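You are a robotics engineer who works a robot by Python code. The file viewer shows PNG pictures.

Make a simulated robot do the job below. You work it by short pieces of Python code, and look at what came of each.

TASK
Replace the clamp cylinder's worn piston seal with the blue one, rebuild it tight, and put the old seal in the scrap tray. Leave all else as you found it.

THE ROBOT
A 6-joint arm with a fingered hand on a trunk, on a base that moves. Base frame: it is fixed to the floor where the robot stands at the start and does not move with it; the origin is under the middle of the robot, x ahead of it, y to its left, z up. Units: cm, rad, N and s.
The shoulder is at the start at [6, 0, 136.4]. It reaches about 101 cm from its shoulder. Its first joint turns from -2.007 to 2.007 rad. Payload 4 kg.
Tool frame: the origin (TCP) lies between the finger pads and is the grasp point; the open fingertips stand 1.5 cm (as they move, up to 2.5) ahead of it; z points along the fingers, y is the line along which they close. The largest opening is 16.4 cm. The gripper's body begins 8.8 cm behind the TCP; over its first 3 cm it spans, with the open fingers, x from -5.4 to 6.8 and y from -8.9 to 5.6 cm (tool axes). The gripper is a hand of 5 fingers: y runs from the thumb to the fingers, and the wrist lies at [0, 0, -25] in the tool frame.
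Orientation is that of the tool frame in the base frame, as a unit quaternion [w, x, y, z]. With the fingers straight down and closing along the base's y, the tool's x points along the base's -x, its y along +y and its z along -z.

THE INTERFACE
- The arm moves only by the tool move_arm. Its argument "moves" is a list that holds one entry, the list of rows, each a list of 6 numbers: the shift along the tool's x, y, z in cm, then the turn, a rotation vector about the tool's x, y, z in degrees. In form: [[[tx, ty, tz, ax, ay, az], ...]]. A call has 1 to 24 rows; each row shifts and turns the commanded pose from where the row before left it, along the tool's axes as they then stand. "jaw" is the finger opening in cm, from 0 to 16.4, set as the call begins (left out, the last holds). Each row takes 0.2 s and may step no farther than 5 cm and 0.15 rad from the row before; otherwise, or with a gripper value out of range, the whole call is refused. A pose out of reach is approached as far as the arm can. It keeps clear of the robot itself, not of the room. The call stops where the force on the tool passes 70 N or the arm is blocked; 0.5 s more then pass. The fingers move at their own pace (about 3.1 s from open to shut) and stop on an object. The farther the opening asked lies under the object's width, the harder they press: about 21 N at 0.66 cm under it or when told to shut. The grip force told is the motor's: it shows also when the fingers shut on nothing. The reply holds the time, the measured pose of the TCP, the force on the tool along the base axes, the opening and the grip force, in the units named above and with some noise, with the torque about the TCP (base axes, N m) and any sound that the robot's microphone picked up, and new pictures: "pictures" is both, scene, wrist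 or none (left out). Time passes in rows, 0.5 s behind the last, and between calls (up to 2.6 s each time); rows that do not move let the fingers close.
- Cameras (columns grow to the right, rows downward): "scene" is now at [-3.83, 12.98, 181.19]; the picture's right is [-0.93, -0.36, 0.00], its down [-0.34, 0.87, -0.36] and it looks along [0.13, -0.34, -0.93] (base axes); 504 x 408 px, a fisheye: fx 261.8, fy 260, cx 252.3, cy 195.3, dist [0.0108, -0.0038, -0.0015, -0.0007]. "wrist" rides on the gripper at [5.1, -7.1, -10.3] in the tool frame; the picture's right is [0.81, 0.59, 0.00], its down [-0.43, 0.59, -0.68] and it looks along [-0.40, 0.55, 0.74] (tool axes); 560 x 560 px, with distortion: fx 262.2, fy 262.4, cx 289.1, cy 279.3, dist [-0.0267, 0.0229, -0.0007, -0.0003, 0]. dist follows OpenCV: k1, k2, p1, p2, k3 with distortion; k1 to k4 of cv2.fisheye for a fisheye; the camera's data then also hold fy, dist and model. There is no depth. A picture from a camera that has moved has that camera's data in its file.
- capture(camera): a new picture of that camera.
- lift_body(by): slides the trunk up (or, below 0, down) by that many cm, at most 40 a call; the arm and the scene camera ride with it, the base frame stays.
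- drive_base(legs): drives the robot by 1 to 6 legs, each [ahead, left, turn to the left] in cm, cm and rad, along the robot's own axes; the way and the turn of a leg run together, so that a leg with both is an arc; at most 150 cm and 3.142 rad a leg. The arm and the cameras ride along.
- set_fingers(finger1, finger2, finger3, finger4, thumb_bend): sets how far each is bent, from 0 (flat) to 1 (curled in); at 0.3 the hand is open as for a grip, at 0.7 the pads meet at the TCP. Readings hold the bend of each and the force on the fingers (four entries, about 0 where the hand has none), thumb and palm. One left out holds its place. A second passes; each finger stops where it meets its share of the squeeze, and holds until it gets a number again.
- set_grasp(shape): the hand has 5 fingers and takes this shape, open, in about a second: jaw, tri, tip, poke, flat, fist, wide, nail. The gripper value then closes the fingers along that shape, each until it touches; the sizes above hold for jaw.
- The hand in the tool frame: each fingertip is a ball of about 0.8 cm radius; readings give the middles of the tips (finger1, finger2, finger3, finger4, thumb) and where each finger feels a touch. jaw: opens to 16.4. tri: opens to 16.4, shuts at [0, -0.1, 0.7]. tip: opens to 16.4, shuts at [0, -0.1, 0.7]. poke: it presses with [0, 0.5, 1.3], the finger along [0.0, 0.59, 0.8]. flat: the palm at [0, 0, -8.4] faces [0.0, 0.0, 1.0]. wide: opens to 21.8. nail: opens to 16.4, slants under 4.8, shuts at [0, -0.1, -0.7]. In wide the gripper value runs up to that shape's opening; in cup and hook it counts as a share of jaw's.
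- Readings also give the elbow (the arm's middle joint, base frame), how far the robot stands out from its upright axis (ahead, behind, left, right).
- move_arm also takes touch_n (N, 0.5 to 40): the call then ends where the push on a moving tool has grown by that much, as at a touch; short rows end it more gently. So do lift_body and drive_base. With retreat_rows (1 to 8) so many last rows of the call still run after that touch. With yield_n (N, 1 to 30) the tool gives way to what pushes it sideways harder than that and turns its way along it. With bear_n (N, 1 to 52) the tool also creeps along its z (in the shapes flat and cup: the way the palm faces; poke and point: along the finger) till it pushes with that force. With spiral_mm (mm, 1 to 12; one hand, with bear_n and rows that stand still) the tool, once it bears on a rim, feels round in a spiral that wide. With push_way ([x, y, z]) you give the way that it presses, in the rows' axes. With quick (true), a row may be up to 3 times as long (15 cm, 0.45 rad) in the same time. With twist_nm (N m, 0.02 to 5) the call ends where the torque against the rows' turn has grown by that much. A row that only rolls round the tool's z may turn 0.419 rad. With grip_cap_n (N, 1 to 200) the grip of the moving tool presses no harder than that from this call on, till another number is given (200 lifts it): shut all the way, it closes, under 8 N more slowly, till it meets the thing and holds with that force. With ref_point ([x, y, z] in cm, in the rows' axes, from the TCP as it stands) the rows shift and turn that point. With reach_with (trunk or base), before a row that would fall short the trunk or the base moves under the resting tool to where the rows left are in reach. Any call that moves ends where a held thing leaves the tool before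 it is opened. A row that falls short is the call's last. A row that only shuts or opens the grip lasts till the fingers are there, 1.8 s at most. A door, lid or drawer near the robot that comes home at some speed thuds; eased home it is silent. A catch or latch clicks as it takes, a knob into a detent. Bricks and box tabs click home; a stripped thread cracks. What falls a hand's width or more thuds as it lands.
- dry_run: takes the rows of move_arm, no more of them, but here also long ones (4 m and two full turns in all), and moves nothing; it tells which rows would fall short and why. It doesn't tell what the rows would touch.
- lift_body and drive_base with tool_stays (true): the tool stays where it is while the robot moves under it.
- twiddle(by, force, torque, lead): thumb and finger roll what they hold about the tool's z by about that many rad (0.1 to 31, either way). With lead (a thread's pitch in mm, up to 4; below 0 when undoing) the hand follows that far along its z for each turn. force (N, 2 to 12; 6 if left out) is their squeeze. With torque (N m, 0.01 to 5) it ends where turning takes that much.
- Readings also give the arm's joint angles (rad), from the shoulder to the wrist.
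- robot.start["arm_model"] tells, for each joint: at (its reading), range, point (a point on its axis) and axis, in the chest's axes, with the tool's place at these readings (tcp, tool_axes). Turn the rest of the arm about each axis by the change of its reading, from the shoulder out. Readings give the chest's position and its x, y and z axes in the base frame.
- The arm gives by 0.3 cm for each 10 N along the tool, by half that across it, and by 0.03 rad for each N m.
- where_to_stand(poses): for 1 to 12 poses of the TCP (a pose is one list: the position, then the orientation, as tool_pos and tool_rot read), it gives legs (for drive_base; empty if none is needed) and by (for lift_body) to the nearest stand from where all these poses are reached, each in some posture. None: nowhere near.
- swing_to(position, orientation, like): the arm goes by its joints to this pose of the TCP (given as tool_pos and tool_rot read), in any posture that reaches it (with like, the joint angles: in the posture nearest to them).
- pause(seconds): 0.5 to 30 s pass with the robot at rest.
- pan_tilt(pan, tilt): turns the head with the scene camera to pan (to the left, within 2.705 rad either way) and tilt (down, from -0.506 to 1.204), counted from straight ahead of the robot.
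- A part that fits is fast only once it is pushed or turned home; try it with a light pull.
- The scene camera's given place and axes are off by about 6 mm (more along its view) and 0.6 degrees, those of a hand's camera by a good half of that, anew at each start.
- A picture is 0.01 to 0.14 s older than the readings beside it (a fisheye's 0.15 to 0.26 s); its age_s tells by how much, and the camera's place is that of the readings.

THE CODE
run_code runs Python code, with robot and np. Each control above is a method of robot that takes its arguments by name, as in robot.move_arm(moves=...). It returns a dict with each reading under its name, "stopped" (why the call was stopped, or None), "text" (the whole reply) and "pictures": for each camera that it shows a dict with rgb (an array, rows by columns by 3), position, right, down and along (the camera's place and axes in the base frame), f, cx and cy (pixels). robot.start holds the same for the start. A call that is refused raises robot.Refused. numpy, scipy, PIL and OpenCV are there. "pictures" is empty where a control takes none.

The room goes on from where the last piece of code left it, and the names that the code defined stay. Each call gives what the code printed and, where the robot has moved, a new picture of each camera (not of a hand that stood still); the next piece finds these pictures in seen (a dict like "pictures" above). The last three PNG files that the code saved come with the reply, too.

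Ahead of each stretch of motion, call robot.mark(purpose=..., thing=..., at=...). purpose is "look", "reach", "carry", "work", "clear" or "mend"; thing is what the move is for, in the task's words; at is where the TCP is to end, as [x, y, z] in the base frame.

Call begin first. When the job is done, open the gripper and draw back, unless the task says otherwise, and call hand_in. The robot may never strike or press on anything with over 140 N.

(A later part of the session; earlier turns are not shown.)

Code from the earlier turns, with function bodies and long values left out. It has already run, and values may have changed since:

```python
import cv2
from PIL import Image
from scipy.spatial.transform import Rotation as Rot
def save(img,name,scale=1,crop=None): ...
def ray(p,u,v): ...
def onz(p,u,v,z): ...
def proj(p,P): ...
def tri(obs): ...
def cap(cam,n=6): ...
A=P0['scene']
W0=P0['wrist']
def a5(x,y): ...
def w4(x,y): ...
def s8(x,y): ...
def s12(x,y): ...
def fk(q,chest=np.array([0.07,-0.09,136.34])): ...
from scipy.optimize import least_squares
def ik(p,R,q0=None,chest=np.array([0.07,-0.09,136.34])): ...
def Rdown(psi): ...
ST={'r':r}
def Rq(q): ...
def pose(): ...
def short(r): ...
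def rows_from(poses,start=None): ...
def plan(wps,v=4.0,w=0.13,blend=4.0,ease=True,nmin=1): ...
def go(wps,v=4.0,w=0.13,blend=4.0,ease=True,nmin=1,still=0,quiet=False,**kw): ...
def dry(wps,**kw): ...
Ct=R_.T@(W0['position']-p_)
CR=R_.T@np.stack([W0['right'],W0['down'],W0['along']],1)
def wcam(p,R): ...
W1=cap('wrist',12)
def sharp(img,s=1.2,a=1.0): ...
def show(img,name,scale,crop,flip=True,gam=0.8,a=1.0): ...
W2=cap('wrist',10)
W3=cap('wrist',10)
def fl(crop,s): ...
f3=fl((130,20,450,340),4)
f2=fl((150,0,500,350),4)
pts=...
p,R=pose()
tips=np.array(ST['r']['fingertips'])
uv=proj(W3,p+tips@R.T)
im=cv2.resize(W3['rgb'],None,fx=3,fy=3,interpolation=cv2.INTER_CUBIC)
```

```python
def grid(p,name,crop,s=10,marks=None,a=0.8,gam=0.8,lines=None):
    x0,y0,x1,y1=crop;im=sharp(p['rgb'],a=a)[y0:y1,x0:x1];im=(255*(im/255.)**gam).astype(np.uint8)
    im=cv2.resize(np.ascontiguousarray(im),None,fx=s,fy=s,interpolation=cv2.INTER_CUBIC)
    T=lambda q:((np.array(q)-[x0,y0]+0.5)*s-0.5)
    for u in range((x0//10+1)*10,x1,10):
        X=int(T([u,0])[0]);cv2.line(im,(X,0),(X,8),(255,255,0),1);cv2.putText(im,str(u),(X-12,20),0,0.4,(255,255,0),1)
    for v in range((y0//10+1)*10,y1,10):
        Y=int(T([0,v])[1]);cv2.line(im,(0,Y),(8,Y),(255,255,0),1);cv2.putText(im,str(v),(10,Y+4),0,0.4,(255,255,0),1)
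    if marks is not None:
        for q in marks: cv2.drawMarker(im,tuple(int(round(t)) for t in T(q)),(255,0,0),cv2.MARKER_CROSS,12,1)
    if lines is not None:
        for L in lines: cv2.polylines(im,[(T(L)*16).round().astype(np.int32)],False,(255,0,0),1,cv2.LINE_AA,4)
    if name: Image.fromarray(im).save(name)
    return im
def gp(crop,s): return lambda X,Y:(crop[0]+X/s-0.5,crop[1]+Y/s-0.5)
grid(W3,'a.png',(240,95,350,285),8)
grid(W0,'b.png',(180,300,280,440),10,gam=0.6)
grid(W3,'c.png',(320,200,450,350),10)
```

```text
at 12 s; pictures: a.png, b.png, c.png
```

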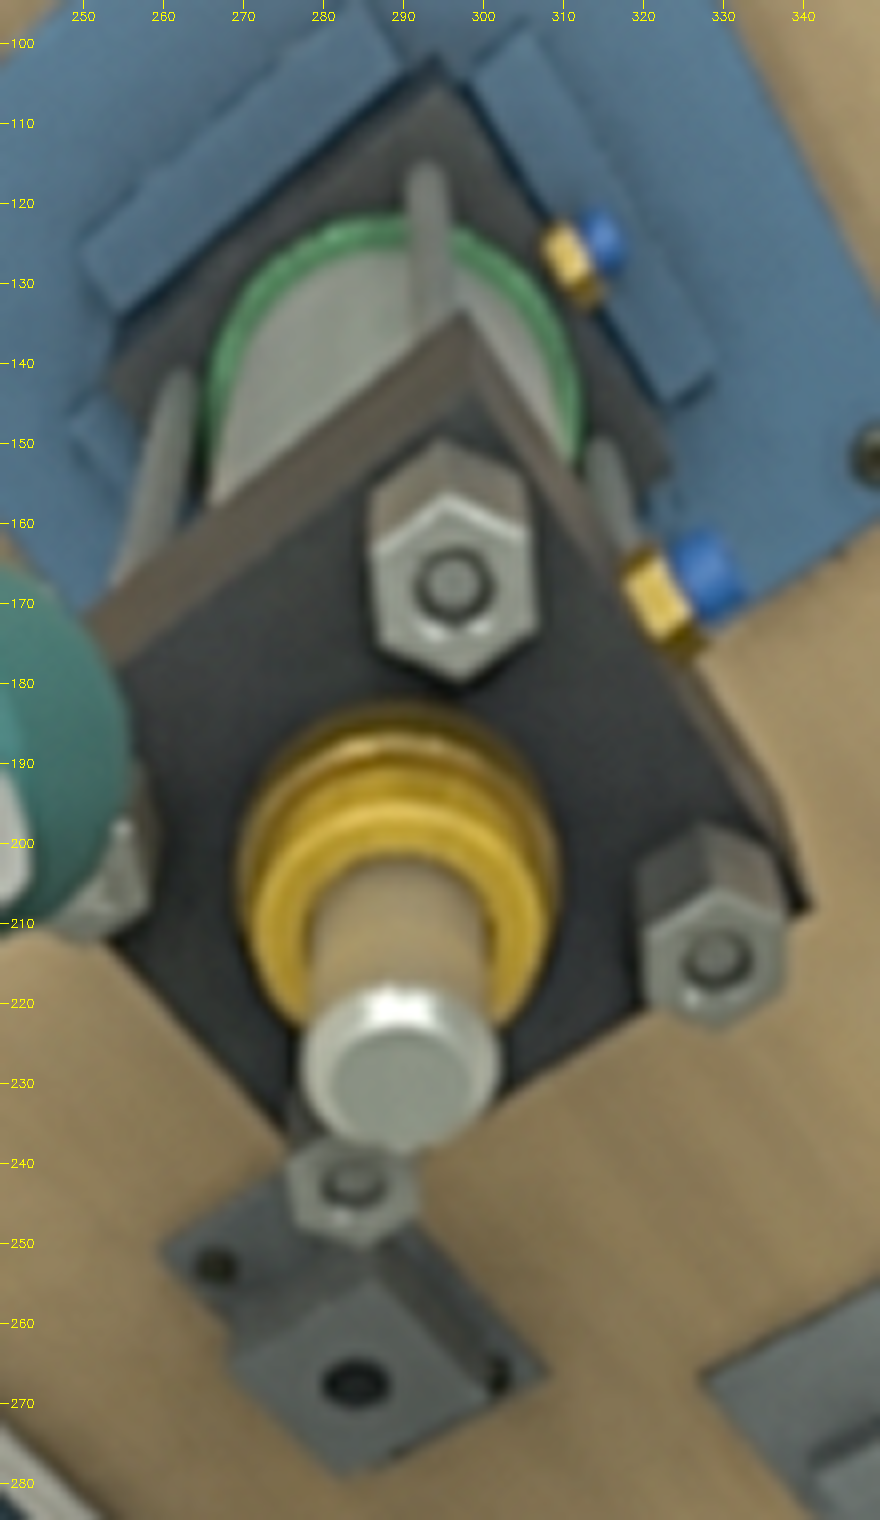

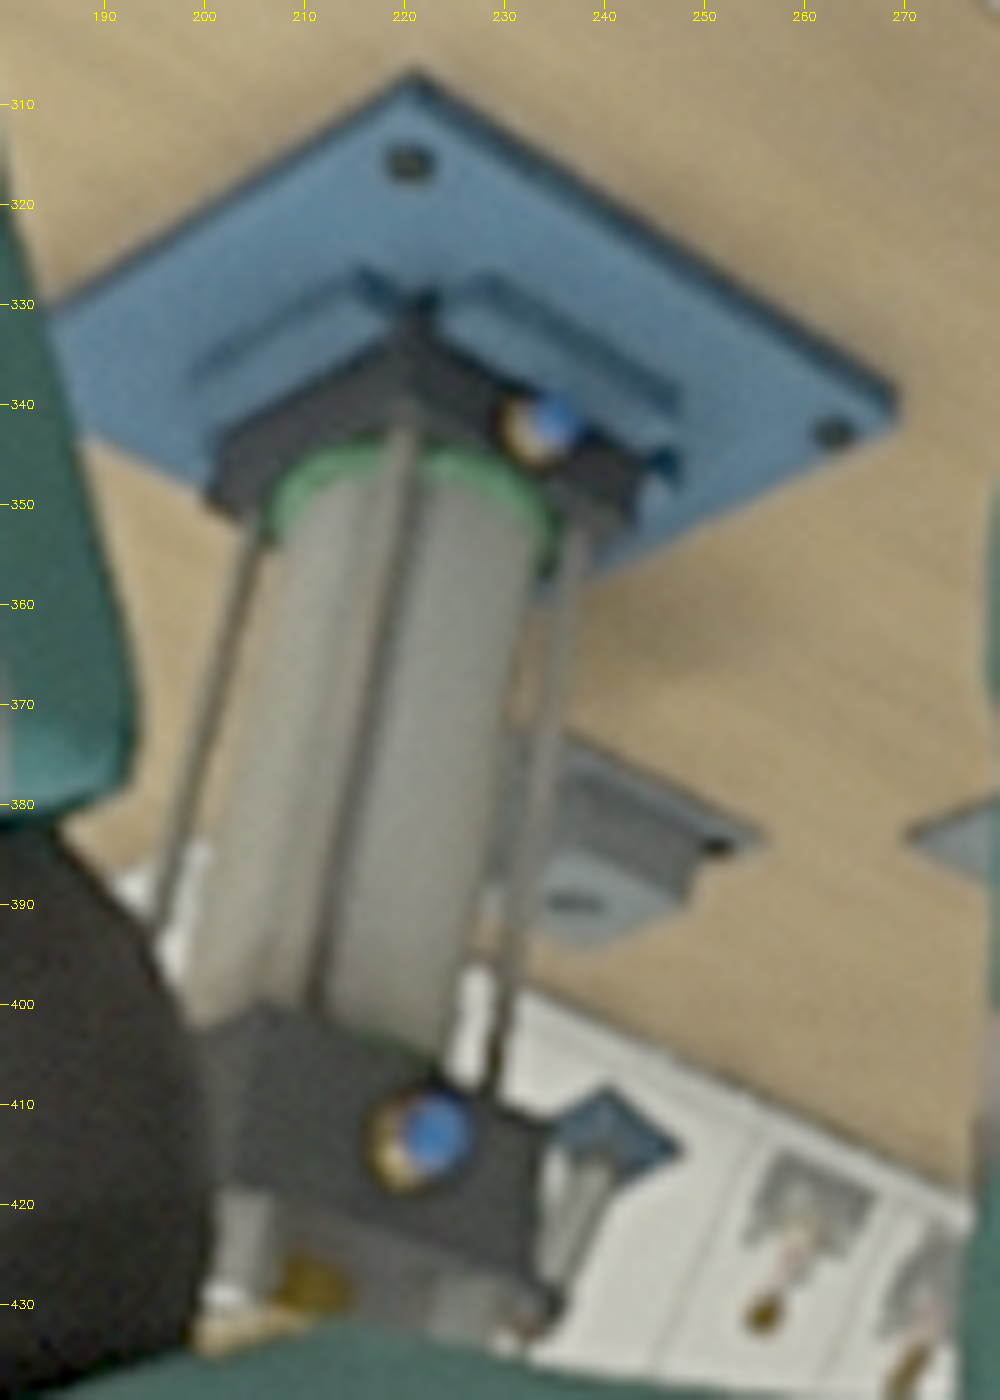

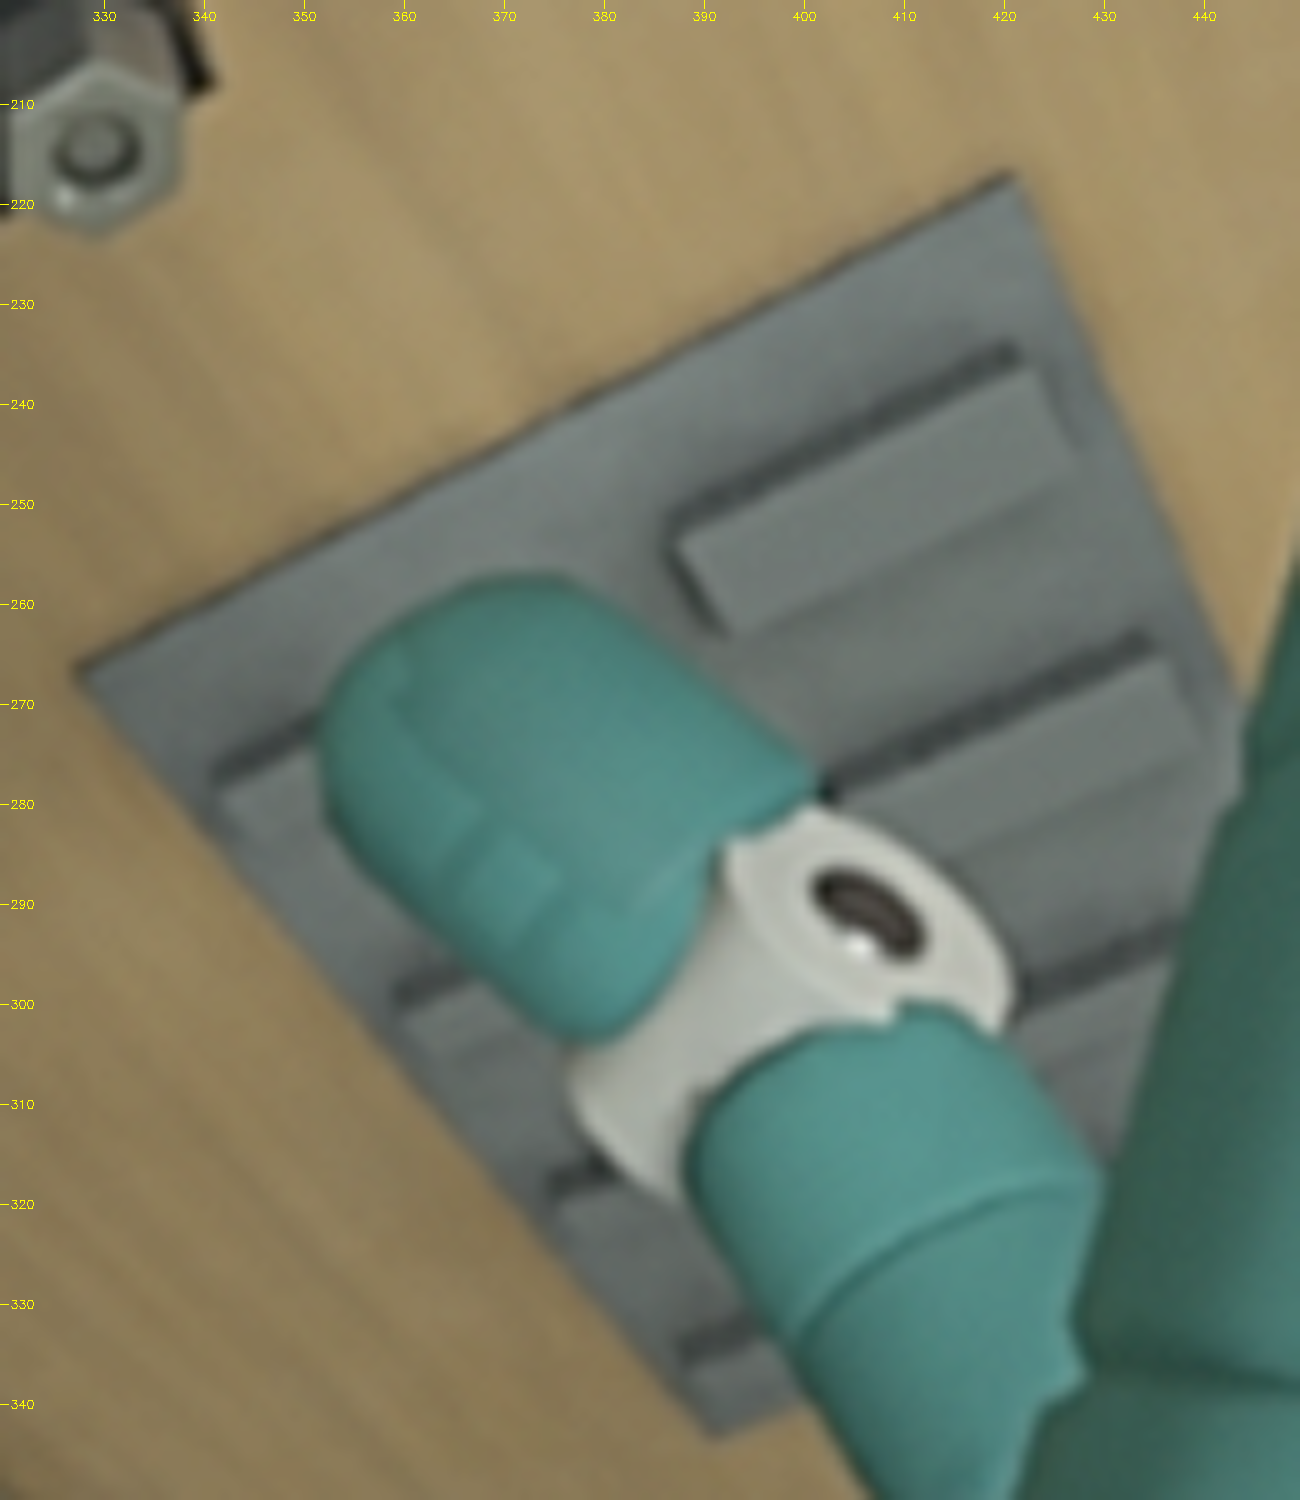

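```python
def toolpose(p):
    M=np.stack([p['right'],p['down'],p['along']],1);M=Rot.from_matrix(M).as_matrix();R=M@Rot.from_matrix(CR).as_matrix().T
    return np.array(p['position'])-R@Ct,R
def corr(p,he,dv=np.zeros(6)):
    M=Rot.from_matrix(np.stack([p['right'],p['down'],p['along']],1)).as_matrix()
    q=dict(p);q['position']=np.array(p['position'])+M@he[:3]+dv[:3]
    M2=Rot.from_rotvec(np.radians(dv[3:])).as_matrix()@M@Rot.from_rotvec(np.radians(he[3:])).as_matrix()
    q['right'],q['down'],q['along']=M2.T;return q
V={'W0':W0,'W1':W1,'W2':W2,'W3':W3}
g3=gp((240,95),8);g0=gp((180,300),10);g3c=gp((320,200),10)
# cylinder-model points: (sx,sy,halfname,zname)
SG={'nr':(-1,-1),'nl':(-1,1),'fl':(1,1),'fr':(1,-1),'c':(0,0)}
OBS=[('W3',('nr','a','zstud'),g3(453,585),.4),('W3',('nl','a','zstud'),g3(716,957),.4),('W3',('fl','a','zstud'),g3(354,1183),.5),
('W3',('c','a','zrod'),g3(401,1085),.5),('W3',('nr','h','zct'),g3(470,392),.7),('W3',('nr','h','zcb'),g3(463,312),.7),('W3',('nl','h','zct'),g3(814,908),.7),
('W3',('nr','a','zrt'),g3(427,180),1),('W3',('fr','a','zrt'),g3(180,385),1),('W3',('nl','a','zrt'),g3(600,455),1),
('W3',('fr','h','zrt'),g3(108,377),1),('W3',('nl','h','zrt'),g3(670,468),1),
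('W3',('nr','s','zs'),f3(598,1116),.5),('W3',('nl','s','zs'),f3(398,750),.5),('W3',('fr','s','zs'),f3(901,832),.5),
('W0',('nr','s','zs'),g0(410,161),.5),('W0',('nl','s','zs'),g0(835,433),.5),('W0',('nr','h','zcb'),g0(268,1003),1),('W0',('nl','h','zcb'),g0(560,1125),1.5),
('W3','hole',g3(355,1383),.4),('W2','hole',f2(952,795),.4),('W0','hole',g0(575,903),.5),
('W3','hs_fr',g3(216,1266),.5),('W2','hs_fr',f2(1024,763),.5),('W3','hs_nl',g3(497,1377),.7),('W2','hs_nl',f2(867,897),.5),('W0','hs_nl',g0(716,847),.6),
('W3','hb_fr',g3(158,1250),.7),('W2','hb_fr',f2(1037,735),.7),('W3','hb_nl',g3(551,1372),.7),('W2','hb_nl',f2(843,940),.7),('W0','hb_nl',g0(765,838),.7),
('W3','mat_fr',g3c(75,675),.7),('W2','mat_fr',f2(785,1063),.7),('W0','mat_fr',g0(903,836),.7),
('W3','mat_nr',g3c(1016,175),.7),('W0','mat_nr',w4(699,327),.7),
('W3','card_br',f3(884,305),.7),('W2','card_br',f2(1017,588),.7),('W1','card_br',(55,28),1),
('W3','port_t',g3(712,570),.7),('W0','port_t',g0(437,1133),.7),('W3','port_b',g3(603,238),.7),('W0','port_b',g0(558,418),.7),
('W3','rib_a',g3c(218,790),1),('W2','rib_a',f2(668,1128),.7),
('W2',('fl','a','zstud'),fl((0,0,120,200),8)(890,285),1.5)]
MP=dict(cx=56.3,cy=-19.8,yaw=3.,a=2.1,h=2.8,s=5.5,zstud=103.5,zrod=106.,zct=102.,zcb=99.6,zrt=88.5,zs=86.)
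EXTRA=[]
def mpt(m,k):
    sx,sy=SG[k[0]];t=np.radians(m['yaw']);a=m[k[1]]
    return np.array([m['cx']+a*(sx*np.cos(t)-sy*np.sin(t)),m['cy']+a*(sx*np.sin(t)+sy*np.cos(t)),m[k[2]]])
def bundle(verbose=True):
    global HE,MP,FP,DV
    names=sorted({o[1] for o in OBS if isinstance(o[1],str)});vs=sorted({o[0] for o in OBS});mk=list(MP)
    X0=[tri([(V[o[0]],*o[2]) for o in OBS if o[1]==n])[0] for n in names]
    x0=np.r_[np.zeros(6),[MP[k] for k in mk],np.ravel(X0),np.zeros(6*len(vs))]
    def un(x):
        m=dict(zip(mk,x[6:6+len(mk)]));i=6+len(mk);F=dict(zip(names,x[i:i+3*len(names)].reshape(-1,3)));D=dict(zip(vs,x[i+3*len(names):].reshape(-1,6)));return x[:6],m,F,D
    def f(x):
        he,m,F,D=un(x);C={v:corr(V[v],he,D[v]) for v in vs};res=[]
        for v in vs:
            oo=[o for o in OBS if o[0]==v]
            P=[F[o[1]] if isinstance(o[1],str) else mpt(m,o[1]) for o in oo]
            res.append(((proj(C[v],P)-np.array([o[2] for o in oo]))/np.array([o[3] for o in oo])[:,None]).ravel())
        res+= [he[:3]/0.35,he[3:]/0.35]+[np.r_[D[v][:3]/0.04,D[v][3:]/0.08] for v in vs]+[(np.array([m[k]-MP[k] for k in mk]))/30]
        res+=[np.atleast_1d(e(he,m,F,C)) for e in EXTRA]
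        return np.concatenate(res)
    s=least_squares(f,x0,loss='soft_l1',f_scale=2);HE,MP,FP,DV=un(s.x)
    sd=np.sqrt(np.diag(np.linalg.pinv(s.jac.T@s.jac)))
    print('HE',HE.round(2),'sd',sd[:6].round(2),'cost',round(s.cost,1))
    print({k:(round(float(MP[k]),2),round(float(e),2)) for k,e in zip(mk,sd[6:])})
    if verbose:
        print({k:v.round(2).tolist() for k,v in FP.items()})
        for o in OBS:
            P=FP[o[1]] if isinstance(o[1],str) else mpt(MP,o[1]);e=proj(corr(V[o[0]],HE,DV[o[0]]),P)[0]-o[2]
            if np.linalg.norm(e)>1.5*o[3]: print('  res',o[0],o[1],e.round(1))
bundle()
p3,R3=toolpose(W3)
print(proj(corr(W3,HE),p3+R3@np.array([-2.48,3.33,0.75])))
EXTRA.append(lambda he,m,F,C:(proj(corr(W3,he),p3+R3@np.array([-2.46,3.36,0.75]))[0,0]-292.3)/0.8)
bundle()
```

```text
HE [-0.19  0.23  0.06 -0.02  0.09 -0.02] sd [0.13 0.27 0.23 0.16 0.12 0.14] cost 4.6
{'cx': (56.85, 0.12), 'cy': (-19.41, 0.12), 'yaw': (3.64, 0.24), 'a': (2.16, 0.02), 'h': (2.97, 0.03), 's': (5.52, 0.03), 'zstud': (103.39, 0.35), 'zrod': (106.33, 0.34), 'zct': (102.08, 0.36), 'zcb': (99.61, 0.37), 'zrt': (88.38, 0.43), 'zs': (86.29, 0.38)}
{'card_br': [76.63, -8.32, 85.24], 'hb_fr': [70.67, -7.39, 85.0], 'hb_nl': [65.3, 0.11, 85.06], 'hole': [67.96, -3.7, 87.44], 'hs_fr': [69.62, -6.6, 85.38], 'hs_nl': [66.23, -0.75, 85.43], 'mat_fr': [62.51, 2.13, 85.04], 'mat_nr': [45.54, 0.85, 85.26], 'port_b': [53.12, -19.73, 88.03], 'port_t': [53.1, -19.66, 100.82], 'rib_a': [61.28, 5.22, 86.05]}
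[[290.67960456 307.07539377]]
HE [-0.25  0.21  0.11 -0.01  0.1  -0.02] sd [0.06 0.27 0.21 0.16 0.12 0.14] cost 4.7
{'cx': (56.89, 0.09), 'cy': (-19.44, 0.1), 'yaw': (3.65, 0.24), 'a': (2.16, 0.02), 'h': (2.97, 0.03), 's': (5.51, 0.03), 'zstud': (103.37, 0.34), 'zrod': (106.31, 0.34), 'zct': (102.06, 0.36), 'zcb': (99.58, 0.36), 'zrt': (88.36, 0.43), 'zs': (86.26, 0.37)}
{'card_br': [76.66, -8.37, 85.22], 'hb_fr': [70.69, -7.44, 84.99], 'hb_nl': [65.32, 0.06, 85.04], 'hole': [67.98, -3.75, 87.42], 'hs_fr': [69.64, -6.65, 85.36], 'hs_nl': [66.25, -0.8, 85.4], 'mat_fr': [62.54, 2.08, 85.02], 'mat_nr': [45.59, 0.8, 85.23], 'port_b': [53.17, -19.76, 88.0], 'port_t': [53.15, -19.68, 100.78], 'rib_a': [61.31, 5.16, 86.02]}
at 12 s; pictures: none, as the robot has not moved
```

```python
def circ(c,r,z,n=48):
    th=np.linspace(0,2*np.pi,n+1);return np.stack([c[0]+r*np.cos(th),c[1]+r*np.sin(th),np.full(n+1,z)],1)
def onaxis(p,u,v,c):
    o,d=ray(p,u,v);t=((np.array(c[:2])-o[:2])@d[:2])/(d[:2]@d[:2]);X=o+t*d
    n=np.array([-d[1],d[0]]);n/=np.linalg.norm(n);return round(float(X[2]),2),round(float((X[:2]-np.array(c[:2]))@n),3)
def oncyl(p,u,v,c,r):
    o,d=ray(p,u,v);e=o[:2]-np.array(c[:2]);a=d[:2]@d[:2];b=2*e@d[:2];cc=e@e-r*r
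    t=(-b-np.sqrt(b*b-4*a*cc))/(2*a);return round(float(o[2]+t*d[2]),2)
C3=corr(W3,HE,DV['W3']);AX=np.array([MP['cx'],MP['cy']])
for n,q in dict(rodL=(302,1065),rodR=(500,1065),wipL=(252,925),wipR=(545,925),bushL=(240,865),bushR=(558,865),oL=(207,405),oR=(582,405)).items(): print(n,onaxis(C3,*g3(*q),AX))
for n,q,r_ in [('bush bottom',(398,703),1.3),('bush top',(398,742),1.3),('wip bottom',(398,768),1.17),('wip top',(398,806),1.17),('wip/rod',(398,853),.72),('oring',(390,213),2.4),('barrel bot',(390,250),2.1)]: print(n,oncyl(C3,*g3(*q),AX,r_))
nr=mpt(MP,('nr','a','zstud'))
for n,q in dict(L=(372,590),R=(537,580),sL=(415,585),sR=(492,585)).items(): print(n,onaxis(C3,*g3(*q),nr))
NUT={k:mpt(MP,(k,'a','zstud')) for k in ('nr','nl','fl','fr')}
for k,q,q2 in [('nr',(449,495),(445,438)),('nl',(719,888),(712,822))]:
    print(k,oncyl(C3,*g3(*q),NUT[k],0.7),oncyl(C3,*g3(*q2),NUT[k],0.7))
for k,qs in dict(nr=[(449,495),(530,535),(538,625),(460,682),(378,640),(371,548)],nl=[(719,888),(785,925),(783,995),(715,1030),(645,995),(645,925)],fl=[(290,1165),(298,1220),(360,1246),(418,1210)]).items():
    d=np.array([onz(C3,*g3(*q),103.55)[:2] for q in qs])-NUT[k][:2];print(k,np.hypot(*d.T).round(2),np.degrees(np.arctan2(d[:,1],d[:,0])).round(0))
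L=[circ(AX,.72,106.1),circ(AX,1.17,103.7),circ(AX,1.17,103.0),circ(AX,1.3,102.9),circ(AX,1.3,102.06)]
grid(C3,'a.png',(240,125,350,255),10,lines=[proj(C3,l) for l in L])
C2=corr(W2,HE,DV['W2'])
print('ribs',[onz(C2,*f2(*q),86.02).round(2) for q in [(605,1137),(668,1128),(290,1225),(358,1210)]])
print([onz(C3,*g3c(*q),86.1).round(2) for q in [(675,540),(1030,368),(1080,465),(730,635),(1160,655),(1200,745),(400,1015),(555,1205),(685,1365)]])
print('mat fl',onz(C3,*g3c(715,1440),85.1))
```

```text
rodL (106.1, -0.82)
rodR (106.13, 0.837)
wipL (103.91, -1.344)
wipR (103.96, 1.34)
bushL (102.83, -1.511)
bushR (102.9, 1.526)
oL (90.21, -2.674)
oR (90.42, 2.685)
bush bottom 101.66
bush top 102.54
wip bottom 102.81
wip top 103.6
wip/rod 103.59
oring 87.04
barrel bot 87.82
L (103.53, -0.677)
R (103.64, 0.695)
sL (103.35, -0.318)
sR (103.5, 0.323)
nr 103.32 101.83
nl 103.33 101.97
nr [0.77 0.77 0.76 0.76 0.74 0.77] [-119. -176.  127.   62.   -1.  -61.]
nl [0.81 0.72 0.71 0.67 0.73 0.85] [-117. -175.  123.   60.   -9.  -64.]
fl [0.73 0.67 0.68 0.69] [-61.  -3.  62. 129.]
ribs [array([61.36,  6.77, 86.02]), array([61.31,  5.16, 86.02]), array([60.82, 14.34, 86.02]), array([60.84, 12.76, 86.02])]
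[array([52.34,  4.07, 86.1 ]), array([46.41,  3.81, 86.1 ]), array([46.18,  6.21, 86.1 ]), array([52.21,  6.61, 86.1 ]), array([45.96, 11.2 , 86.1 ]), array([45.81, 13.82, 86.1 ]), array([60.82, 12.63, 86.1 ]), array([60.34, 20.14, 86.1 ]), array([59.89, 27.47, 86.1 ])]
mat fl [60.51219355 32.53029218 85.1       ]
at 12 s; pictures: a.png
```

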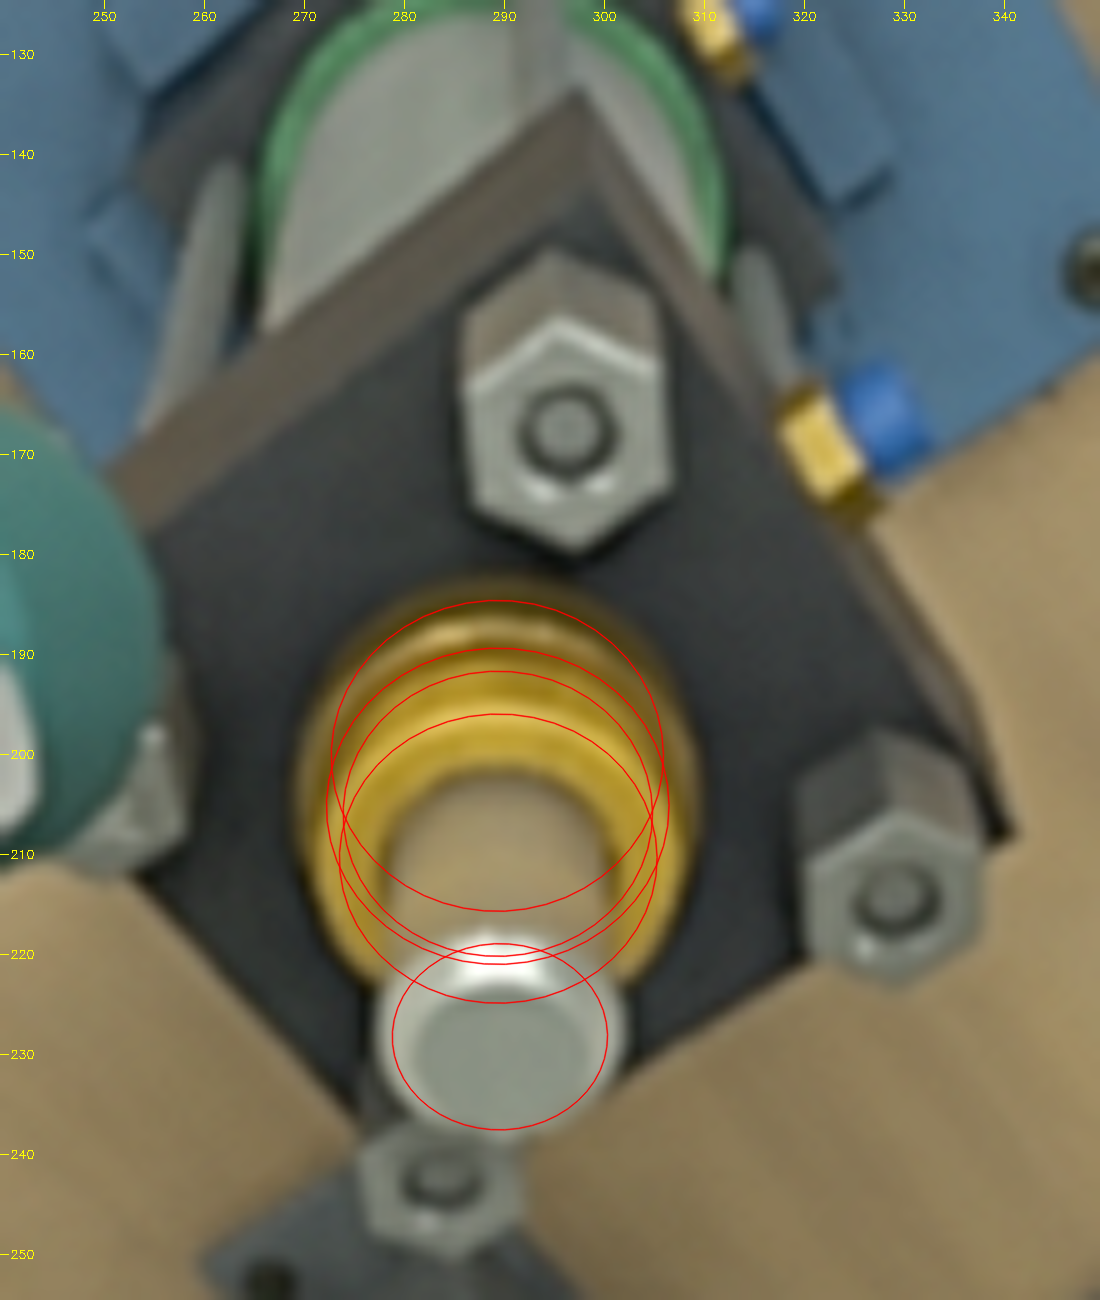

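```python
def tcam(p):
    # calibrated camera expressed in the tool frame
    q=dict(W0);q['position']=Ct.copy();q['right'],q['down'],q['along']=Rot.from_matrix(CR).as_matrix().T;q['rgb']=p['rgb'];return corr(q,HE)
TC=tcam(W3)
def ball(cam,c,r=0.8):
    d=c-cam['position'];d=d/np.linalg.norm(d);a=np.cross(d,[0.1,0.2,1]);a/=np.linalg.norm(a);b=np.cross(d,a);th=np.linspace(0,6.283,60)
    return proj(cam,c+r*(np.outer(np.cos(th),a)+np.outer(np.sin(th),b)))
grid(TC,'a.png',(150,140,450,440),5,lines=[ball(TC,t) for t in tips[[1,2,4]]])
def onplane(cam,u,v,phi,off=0):
    o,d=ray(cam,u,v);e=np.array([np.cos(np.radians(phi)),np.sin(np.radians(phi)),0]);n=np.array([-e[1],e[0],0])
    if n@o<0:n=-n
    X=o+d*(off-n@o)/(n@d);return round(float(X@e),2),round(float(X[2]),2)
print('f2 distal joint',[onplane(TC,406,291,54,o) for o in (0.8,1.0,1.2)])
print('thumb distal',[onplane(TC,227,187,270,o) for o in (0.8,1.0,1.2)],'mid',[onplane(TC,153,180,270,o) for o in (1.0,1.2,1.4)])
print('f1 mid (flat)',[onplane(TC,511,150,342,o) for o in (1.0,1.2,1.4)],'distal',[onplane(TC,548,17,342,o) for o in (0.8,1.0)])
print('thumb open distal',[onplane(TC,132,84,270,o) for o in (0.8,1.0)],'mid',[onplane(TC,125,163,270,o) for o in (1.0,1.2,1.4)])
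print('f2 outline',[onplane(TC,*g3c(*q),54,0) for q in [(320,760),(370,630),(520,572),(620,600),(815,770),(590,1045),(400,910)]])
print(ST['r']['bend'])
```

```text
f2 distal joint [(5.88, -0.85), (5.64, -1.12), (5.4, -1.38)]
thumb distal [(5.2, -1.37), (5.29, -1.81), (5.38, -2.26)] mid [(6.95, -4.55), (6.96, -4.85), (6.96, -5.16)]
f1 mid (flat) [(7.96, -5.21), (7.91, -5.46), (7.85, -5.7)] distal [(10.23, -2.26), (10.07, -2.63)]
thumb open distal [(8.83, -1.43), (8.74, -1.88)] mid [(7.51, -4.79), (7.48, -5.08), (7.46, -5.37)]
f2 outline [(3.38, 0.34), (3.97, 1.69), (5.27, 2.77), (5.99, 2.77), (6.98, 1.48), (4.57, -1.43), (3.63, -0.75)]
[0.0, 0.53, 0.53, 0.0, 0.53]
at 12 s; pictures: a.png
```

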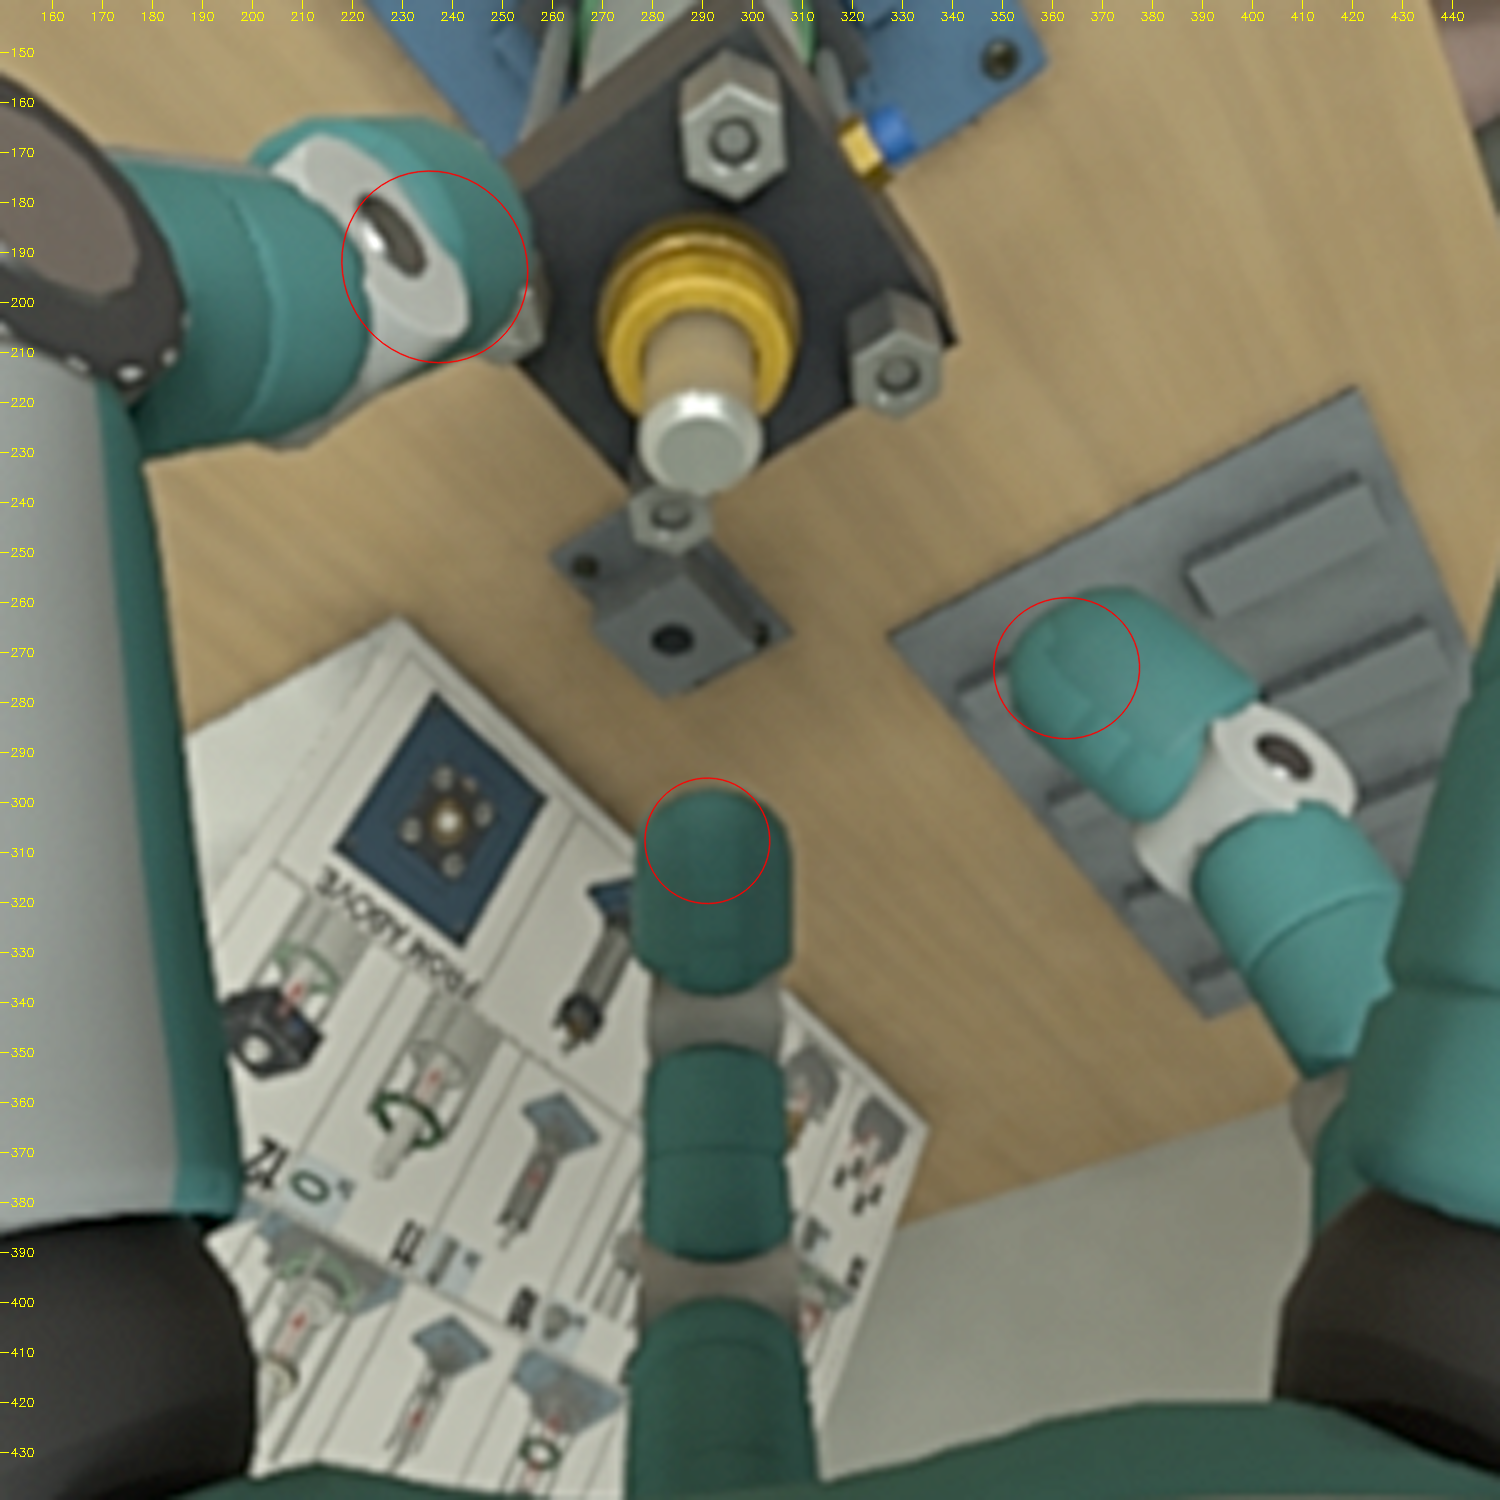

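```python
def psi_of(R): return float(np.degrees(np.arctan2(-R[1,0],-R[0,0])))
def tipsw(r=None):
    r=r or ST['r'];return np.array(r['tool_pos'])+np.array(r['fingertips'])@Rq(r['tool_rot']).T
n=NUT['nl'];print(NUT)
robot.mark(purpose="reach",thing="near-left tie rod nut",at=[float(n[0]),float(n[1]),103.8])
go([([n[0],n[1],109],Rdown(-26)),([n[0],n[1],106.0],Rdown(-28))],jaw=2.6,v=2.0,w=0.11,blend=2,still=1)
print(ST['r']['fingertips'],ST['r']['bend'])
W4=cap('wrist',10);V['W4']=W4;C4=corr(W4,HE)
grid(C4,'a.png',(190,160,370,340),7,marks=proj(C4,list(NUT.values())+[[*AX,MP['zrod']]]))
```

```text
{'nr': array([ 54.87485968, -21.73202349, 103.37079637]), 'nl': array([ 54.59995196, -17.42663068, 103.37079637]), 'fl': array([ 58.90534477, -17.15172295, 103.37079637]), 'fr': array([ 59.18025249, -21.45711576, 103.37079637])}
time_s=14.6 | tool_pos=[54.49, -17.34, 105.99] | tool_rot=[0.0, 0.246, 0.969, -0.001] | force=[0.3, -0.2, -0.2] | moment=[-0.01, -0.02, 0.0] | grip_width=2.7 | grasp_force=0.0 | finger forces=[0.0, 0.0, 0.0, 0.0, 0.1, 0.0] | stopped=None
   >> joints allow a turn about the tool's z of: [4.363, -1.571]
[[11.08, -3.54, -0.82], [1.2, 1.72, 0.61], [-1.22, 1.75, 0.6], [-11.37, -3.72, -1.13], [0.01, -2.1, 0.67]] [0.05, 0.64, 0.64, 0.0, 0.64]
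at 15 s; pictures: scene, wrist, a.png
```

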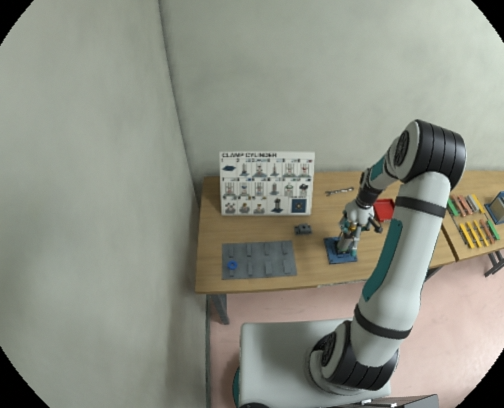

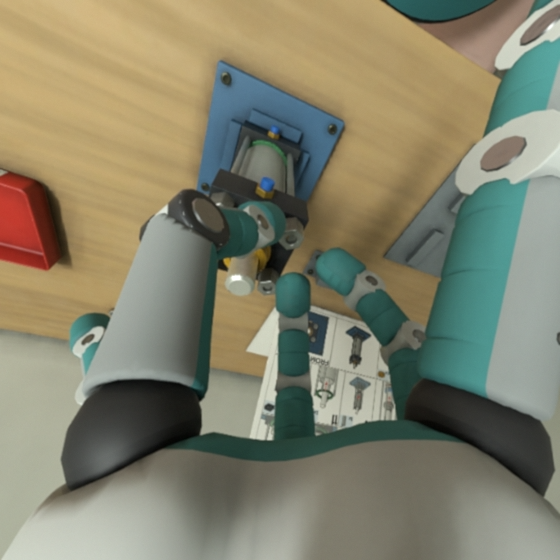

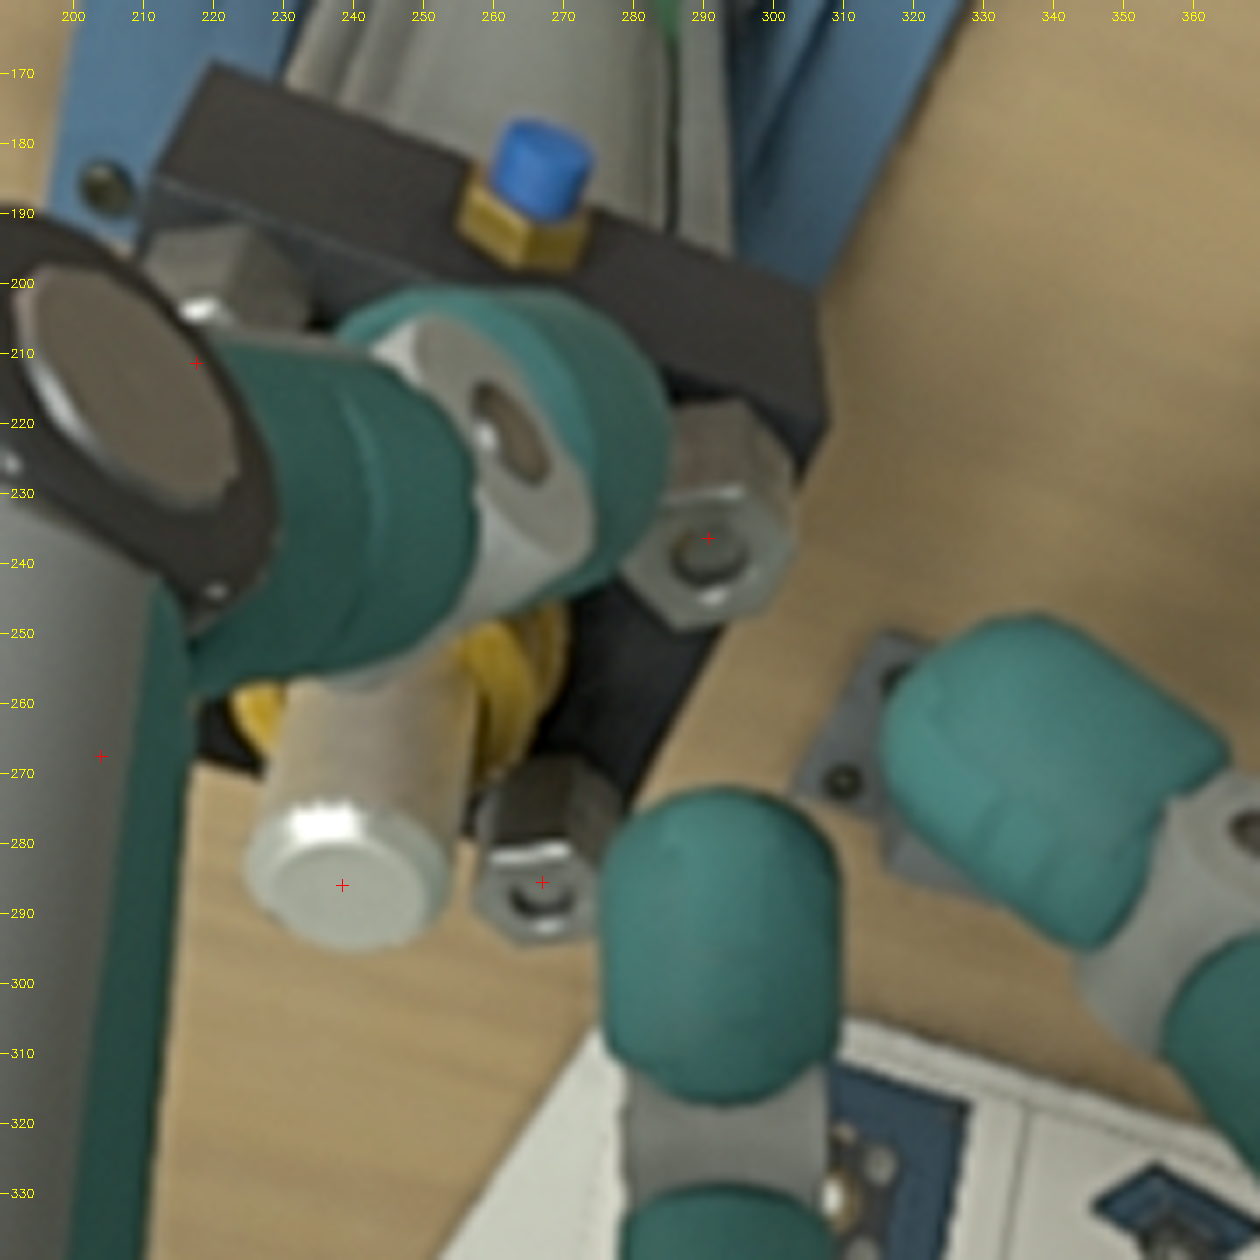

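```python
g4=gp((190,160),7);MP['znut']=103.55
OBS+=[('W4',('nl','a','znut'),g4(709,556),.5),('W4',('fl','a','znut'),g4(541,898),.6),('W4',('c','a','zrod'),g4(345,897),.5),
('W4',('nr','h','zcb'),g4(215,62),.6),('W4',('nr','h','zct'),g4(155,178),.7),('W4',('nl','h','zcb'),g4(820,287),.6),('W4',('nl','h','zct'),g4(830,425),.6),
('W4',('fr','s','zs'),g4(107,188),.7),('W4',('nr','s','zs'),(226,78),.7),('W4',('nl','s','zs'),(332,128),.7),('W4','hs_nl',g4(843,781),.6),('W4','hb_nl',g4(790,795),.8),('W4','mat_fr',(384.5,257),1),
('W3',('nr','a','znut'),g3(454,588),.6),('W3',('nl','a','znut'),g3(715,959),.6)]
bundle()
AX=np.array([MP['cx'],MP['cy']]);NUT={k:mpt(MP,(k,'a','znut')) for k in ('nr','nl','fl','fr')};print(NUT)
```

```text
HE [-0.26  0.21  0.22 -0.05  0.13  0.  ] sd [0.06 0.24 0.21 0.14 0.11 0.12] cost 309.6
{'cx': (56.97, 0.08), 'cy': (-19.37, 0.08), 'yaw': (3.67, 0.21), 'a': (2.15, 0.01), 'h': (2.96, 0.02), 's': (5.51, 0.03), 'zstud': (103.34, 0.32), 'zrod': (106.26, 0.31), 'zct': (102.04, 0.33), 'zcb': (99.49, 0.33), 'zrt': (88.38, 0.41), 'zs': (86.21, 0.35), 'znut': (103.41, 0.32)}
{'card_br': [76.75, -8.33, 85.24], 'hb_fr': [70.76, -7.41, 85.07], 'hb_nl': [65.51, 0.03, 85.1], 'hole': [68.06, -3.73, 87.47], 'hs_fr': [69.71, -6.63, 85.44], 'hs_nl': [66.43, -0.83, 85.42], 'mat_fr': [62.61, 2.09, 85.12], 'mat_nr': [45.7, 0.89, 85.21], 'port_b': [53.26, -19.67, 87.96], 'port_t': [53.24, -19.61, 100.75], 'rib_a': [61.41, 5.14, 86.13]}
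  res W3 hs_nl [-1.1 -0.1]
  res W3 hb_nl [-1.   0.3]
  res W4 ('nl', 'h', 'zcb') [-0.8  0.6]
  res W4 ('nl', 's', 'zs') [0.3 1.2]
  res W4 hs_nl [42.4 -1.3]
  res W4 hb_nl [57.6 -7. ]
  res W4 mat_fr [-1.8  0.4]
{'nr': array([ 54.95908082, -21.65015479, 103.4070704 ]), 'nl': array([ 54.68401651, -17.35711323, 103.4070704 ]), 'fl': array([ 58.97705808, -17.08204893, 103.4070704 ]), 'fr': array([ 59.25212238, -21.37509049, 103.4070704 ])}
at 15 s; pictures: none, as the robot has not moved
```

```python
OBS=[o for o in OBS if not(o[0]=='W4' and o[1] in('hs_nl','hb_nl'))]
bundle(False)
AX=np.array([MP['cx'],MP['cy']]);NUT={k:mpt(MP,(k,'a','znut')) for k in ('nr','nl','fl','fr')};print(NUT)
n=NUT['nl']
r=go([([n[0],n[1],104.8],Rdown(-28)),([n[0],n[1],103.0],Rdown(-28))],v=0.3,blend=0.3,ease=False,touch_n=3.0)
print(r['text']);print(tipsw().round(2))
```

```text
HE [-0.27  0.22  0.14 -0.06  0.11  0.01] sd [0.06 0.24 0.21 0.14 0.11 0.13] cost 10.1
{'cx': (56.93, 0.08), 'cy': (-19.43, 0.08), 'yaw': (3.65, 0.2), 'a': (2.15, 0.01), 'h': (2.95, 0.02), 's': (5.5, 0.03), 'zstud': (103.41, 0.32), 'zrod': (106.35, 0.31), 'zct': (102.14, 0.32), 'zcb': (99.59, 0.33), 'zrt': (88.48, 0.4), 'zs': (86.3, 0.35), 'znut': (103.51, 0.32)}
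{'nr': array([ 54.92249202, -21.70720126, 103.50736085]), 'nl': array([ 54.64905391, -17.42056007, 103.50736085]), 'fl': array([ 58.9356951 , -17.14712196, 103.50736085]), 'fr': array([ 59.20913321, -21.43376315, 103.50736085])}
time_s=17.2 | tool_pos=[54.53, -17.48, 103.71] | tool_rot=[0.0, 0.24, 0.971, 0.001] | force=[-0.6, 0.1, 1.2] | moment=[-0.02, 0.0, -0.02] | grip_width=2.67 | grasp_force=0.0 | finger forces=[0.0, 0.0, 0.3, 0.0, 0.1, 0.0] | stopped=stopped in row 11: the force on the tool changed by as much as was asked; the commanded pose now lies on the row's line, as far along as the tool got
   >> joints allow a turn about the tool's z of: [4.363, -1.571]
   >> stopped in row 11: the force on the tool changed by as much as was asked; the commanded pose now lies on the row's line, as far along as the tool got
time_s: 17.2
tool_pos: [54.53, -17.48, 103.71]
tool_rot: [0.0, 0.24, 0.971, 0.001]
force: [-0.6, 0.1, 1.2]
moment: [-0.02, 0.0, -0.02]
grip_width: 2.67
grasp_force: 0.0
shape: tip
bend: [0.02, 0.64, 0.64, 0.0, 0.64]
finger forces: [0.0, 0.0, 0.3, 0.0, 0.1, 0.0]
fingertips: [[11.01, -3.59, -0.83], [1.2, 1.72, 0.61], [-1.3, 1.7, 0.74], [-11.37, -3.72, -1.13], [0.01, -2.1, 0.67]]
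joint angles: [0.347, 0.716, 0.0, 1.845, 0.003, 0.579, -1.435]
elbow: [30.31, -8.91, 160.37]
joints allow a turn about the tool's z of: [4.363, -1.571]
trunk travel left (down, up): [-89.2, 9.8]
robot x, y, heading: [0.49, -0.26, -0.003]
stands out: [64.3, 30.8, 30.8, 30.8]
chest position: [0.18, 0.14, 136.33]
chest axes: [[1.0, 0.0, -0.0015], [0.0, 1.0, -0.0002], [0.0015, 0.0002, 1.0]]
head pan, tilt: [-0.002, 0.848]
stopped in row 11: the force on the tool changed by as much as was asked; the commanded pose now lies on the row's line, as far along as the tool got
[[ 43.11 -15.53 104.54]
 [ 54.27 -15.4  103.1 ]
 [ 56.47 -16.58 102.97]
 [ 62.86 -26.07 104.83]
 [ 53.54 -19.33 103.04]]
at 17 s; pictures: scene, wrist
```

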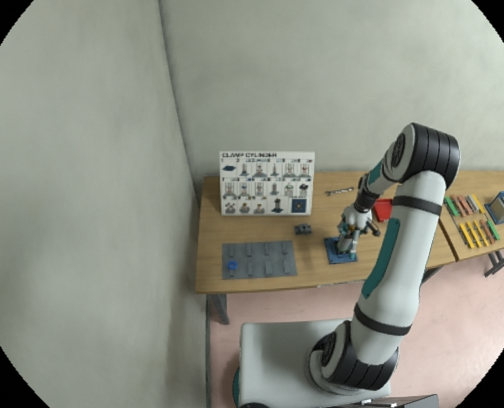

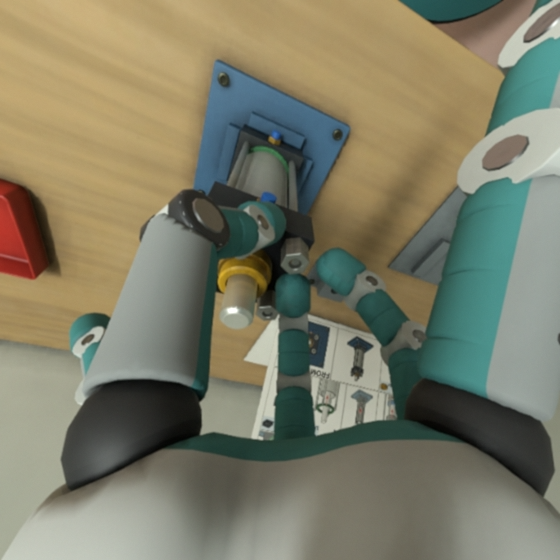

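```python
robot.mark(purpose="work",thing="near-left tie rod nut",at=[float(n[0]),float(n[1]),103.95])
go([([n[0],n[1],103.95],Rdown(-30))],v=0.5)
r=robot.twiddle(by=-0.4,lead=-1.0,force=8);ST['r']=r
print(r['text']);print(psi_of(pose()[1]));print(tipsw().round(2))
W5=cap('wrist',6);grid(W5,'a.png',(210,190,370,340),7)
```

```text
time_s=17.7 | tool_pos=[54.76, -17.47, 103.81] | tool_rot=[-0.001, 0.258, 0.966, 0.001] | force=[0.5, -1.2, -0.3] | moment=[-0.01, -0.02, -0.01] | grip_width=2.67 | grasp_force=0.1 | finger forces=[0.0, 0.0, 0.1, 0.0, 0.0, 0.0] | stopped=None
   >> joints allow a turn about the tool's z of: [4.363, -1.571]
time_s: 24.6
tool_pos: [54.81, -17.45, 103.86]
tool_rot: [0.002, 0.062, 0.998, 0.001]
force: [0.1, 0.8, 1.1]
mean force: [0.53, 0.11, -0.13]
moment: [-0.01, -0.01, 0.0]
grip_width: 1.81
grasp_force: 0.0
shape: tip
bend: [0.0, 0.66, 0.66, 0.0, 0.66]
finger forces: [0.0, 0.0, 0.1, 0.1, 0.0, 0.0]
fingertips: [[11.22, -3.7, -1.09], [0.93, 1.35, 0.6], [-1.05, 1.29, 0.68], [-11.2, -3.64, -1.03], [0.0, -1.67, 0.52]]
joint angles: [0.346, 0.712, 0.0, 1.847, 0.005, 0.579, -1.796]
elbow: [30.64, -8.89, 160.65]
trunk travel left (down, up): [-89.2, 9.8]
robot x, y, heading: [0.49, -0.26, -0.003]
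stands out: [66.8, 30.8, 30.8, 30.8]
chest position: [0.21, 0.13, 136.33]
chest axes: [[1.0, 0.0, -0.0017], [0.0, 1.0, -0.0001], [0.0017, 0.0001, 1.0]]
head pan, tilt: [-0.002, 0.848]
fingers rolled: -0.401
strokes: 1
-7.110026072713648
[[ 43.21 -19.73 104.9 ]
 [ 54.06 -15.99 103.26]
 [ 56.01 -16.3  103.19]
 [ 65.47 -22.45 104.93]
 [ 54.61 -19.11 103.34]]
at 25 s; pictures: scene, wrist, a.png
```

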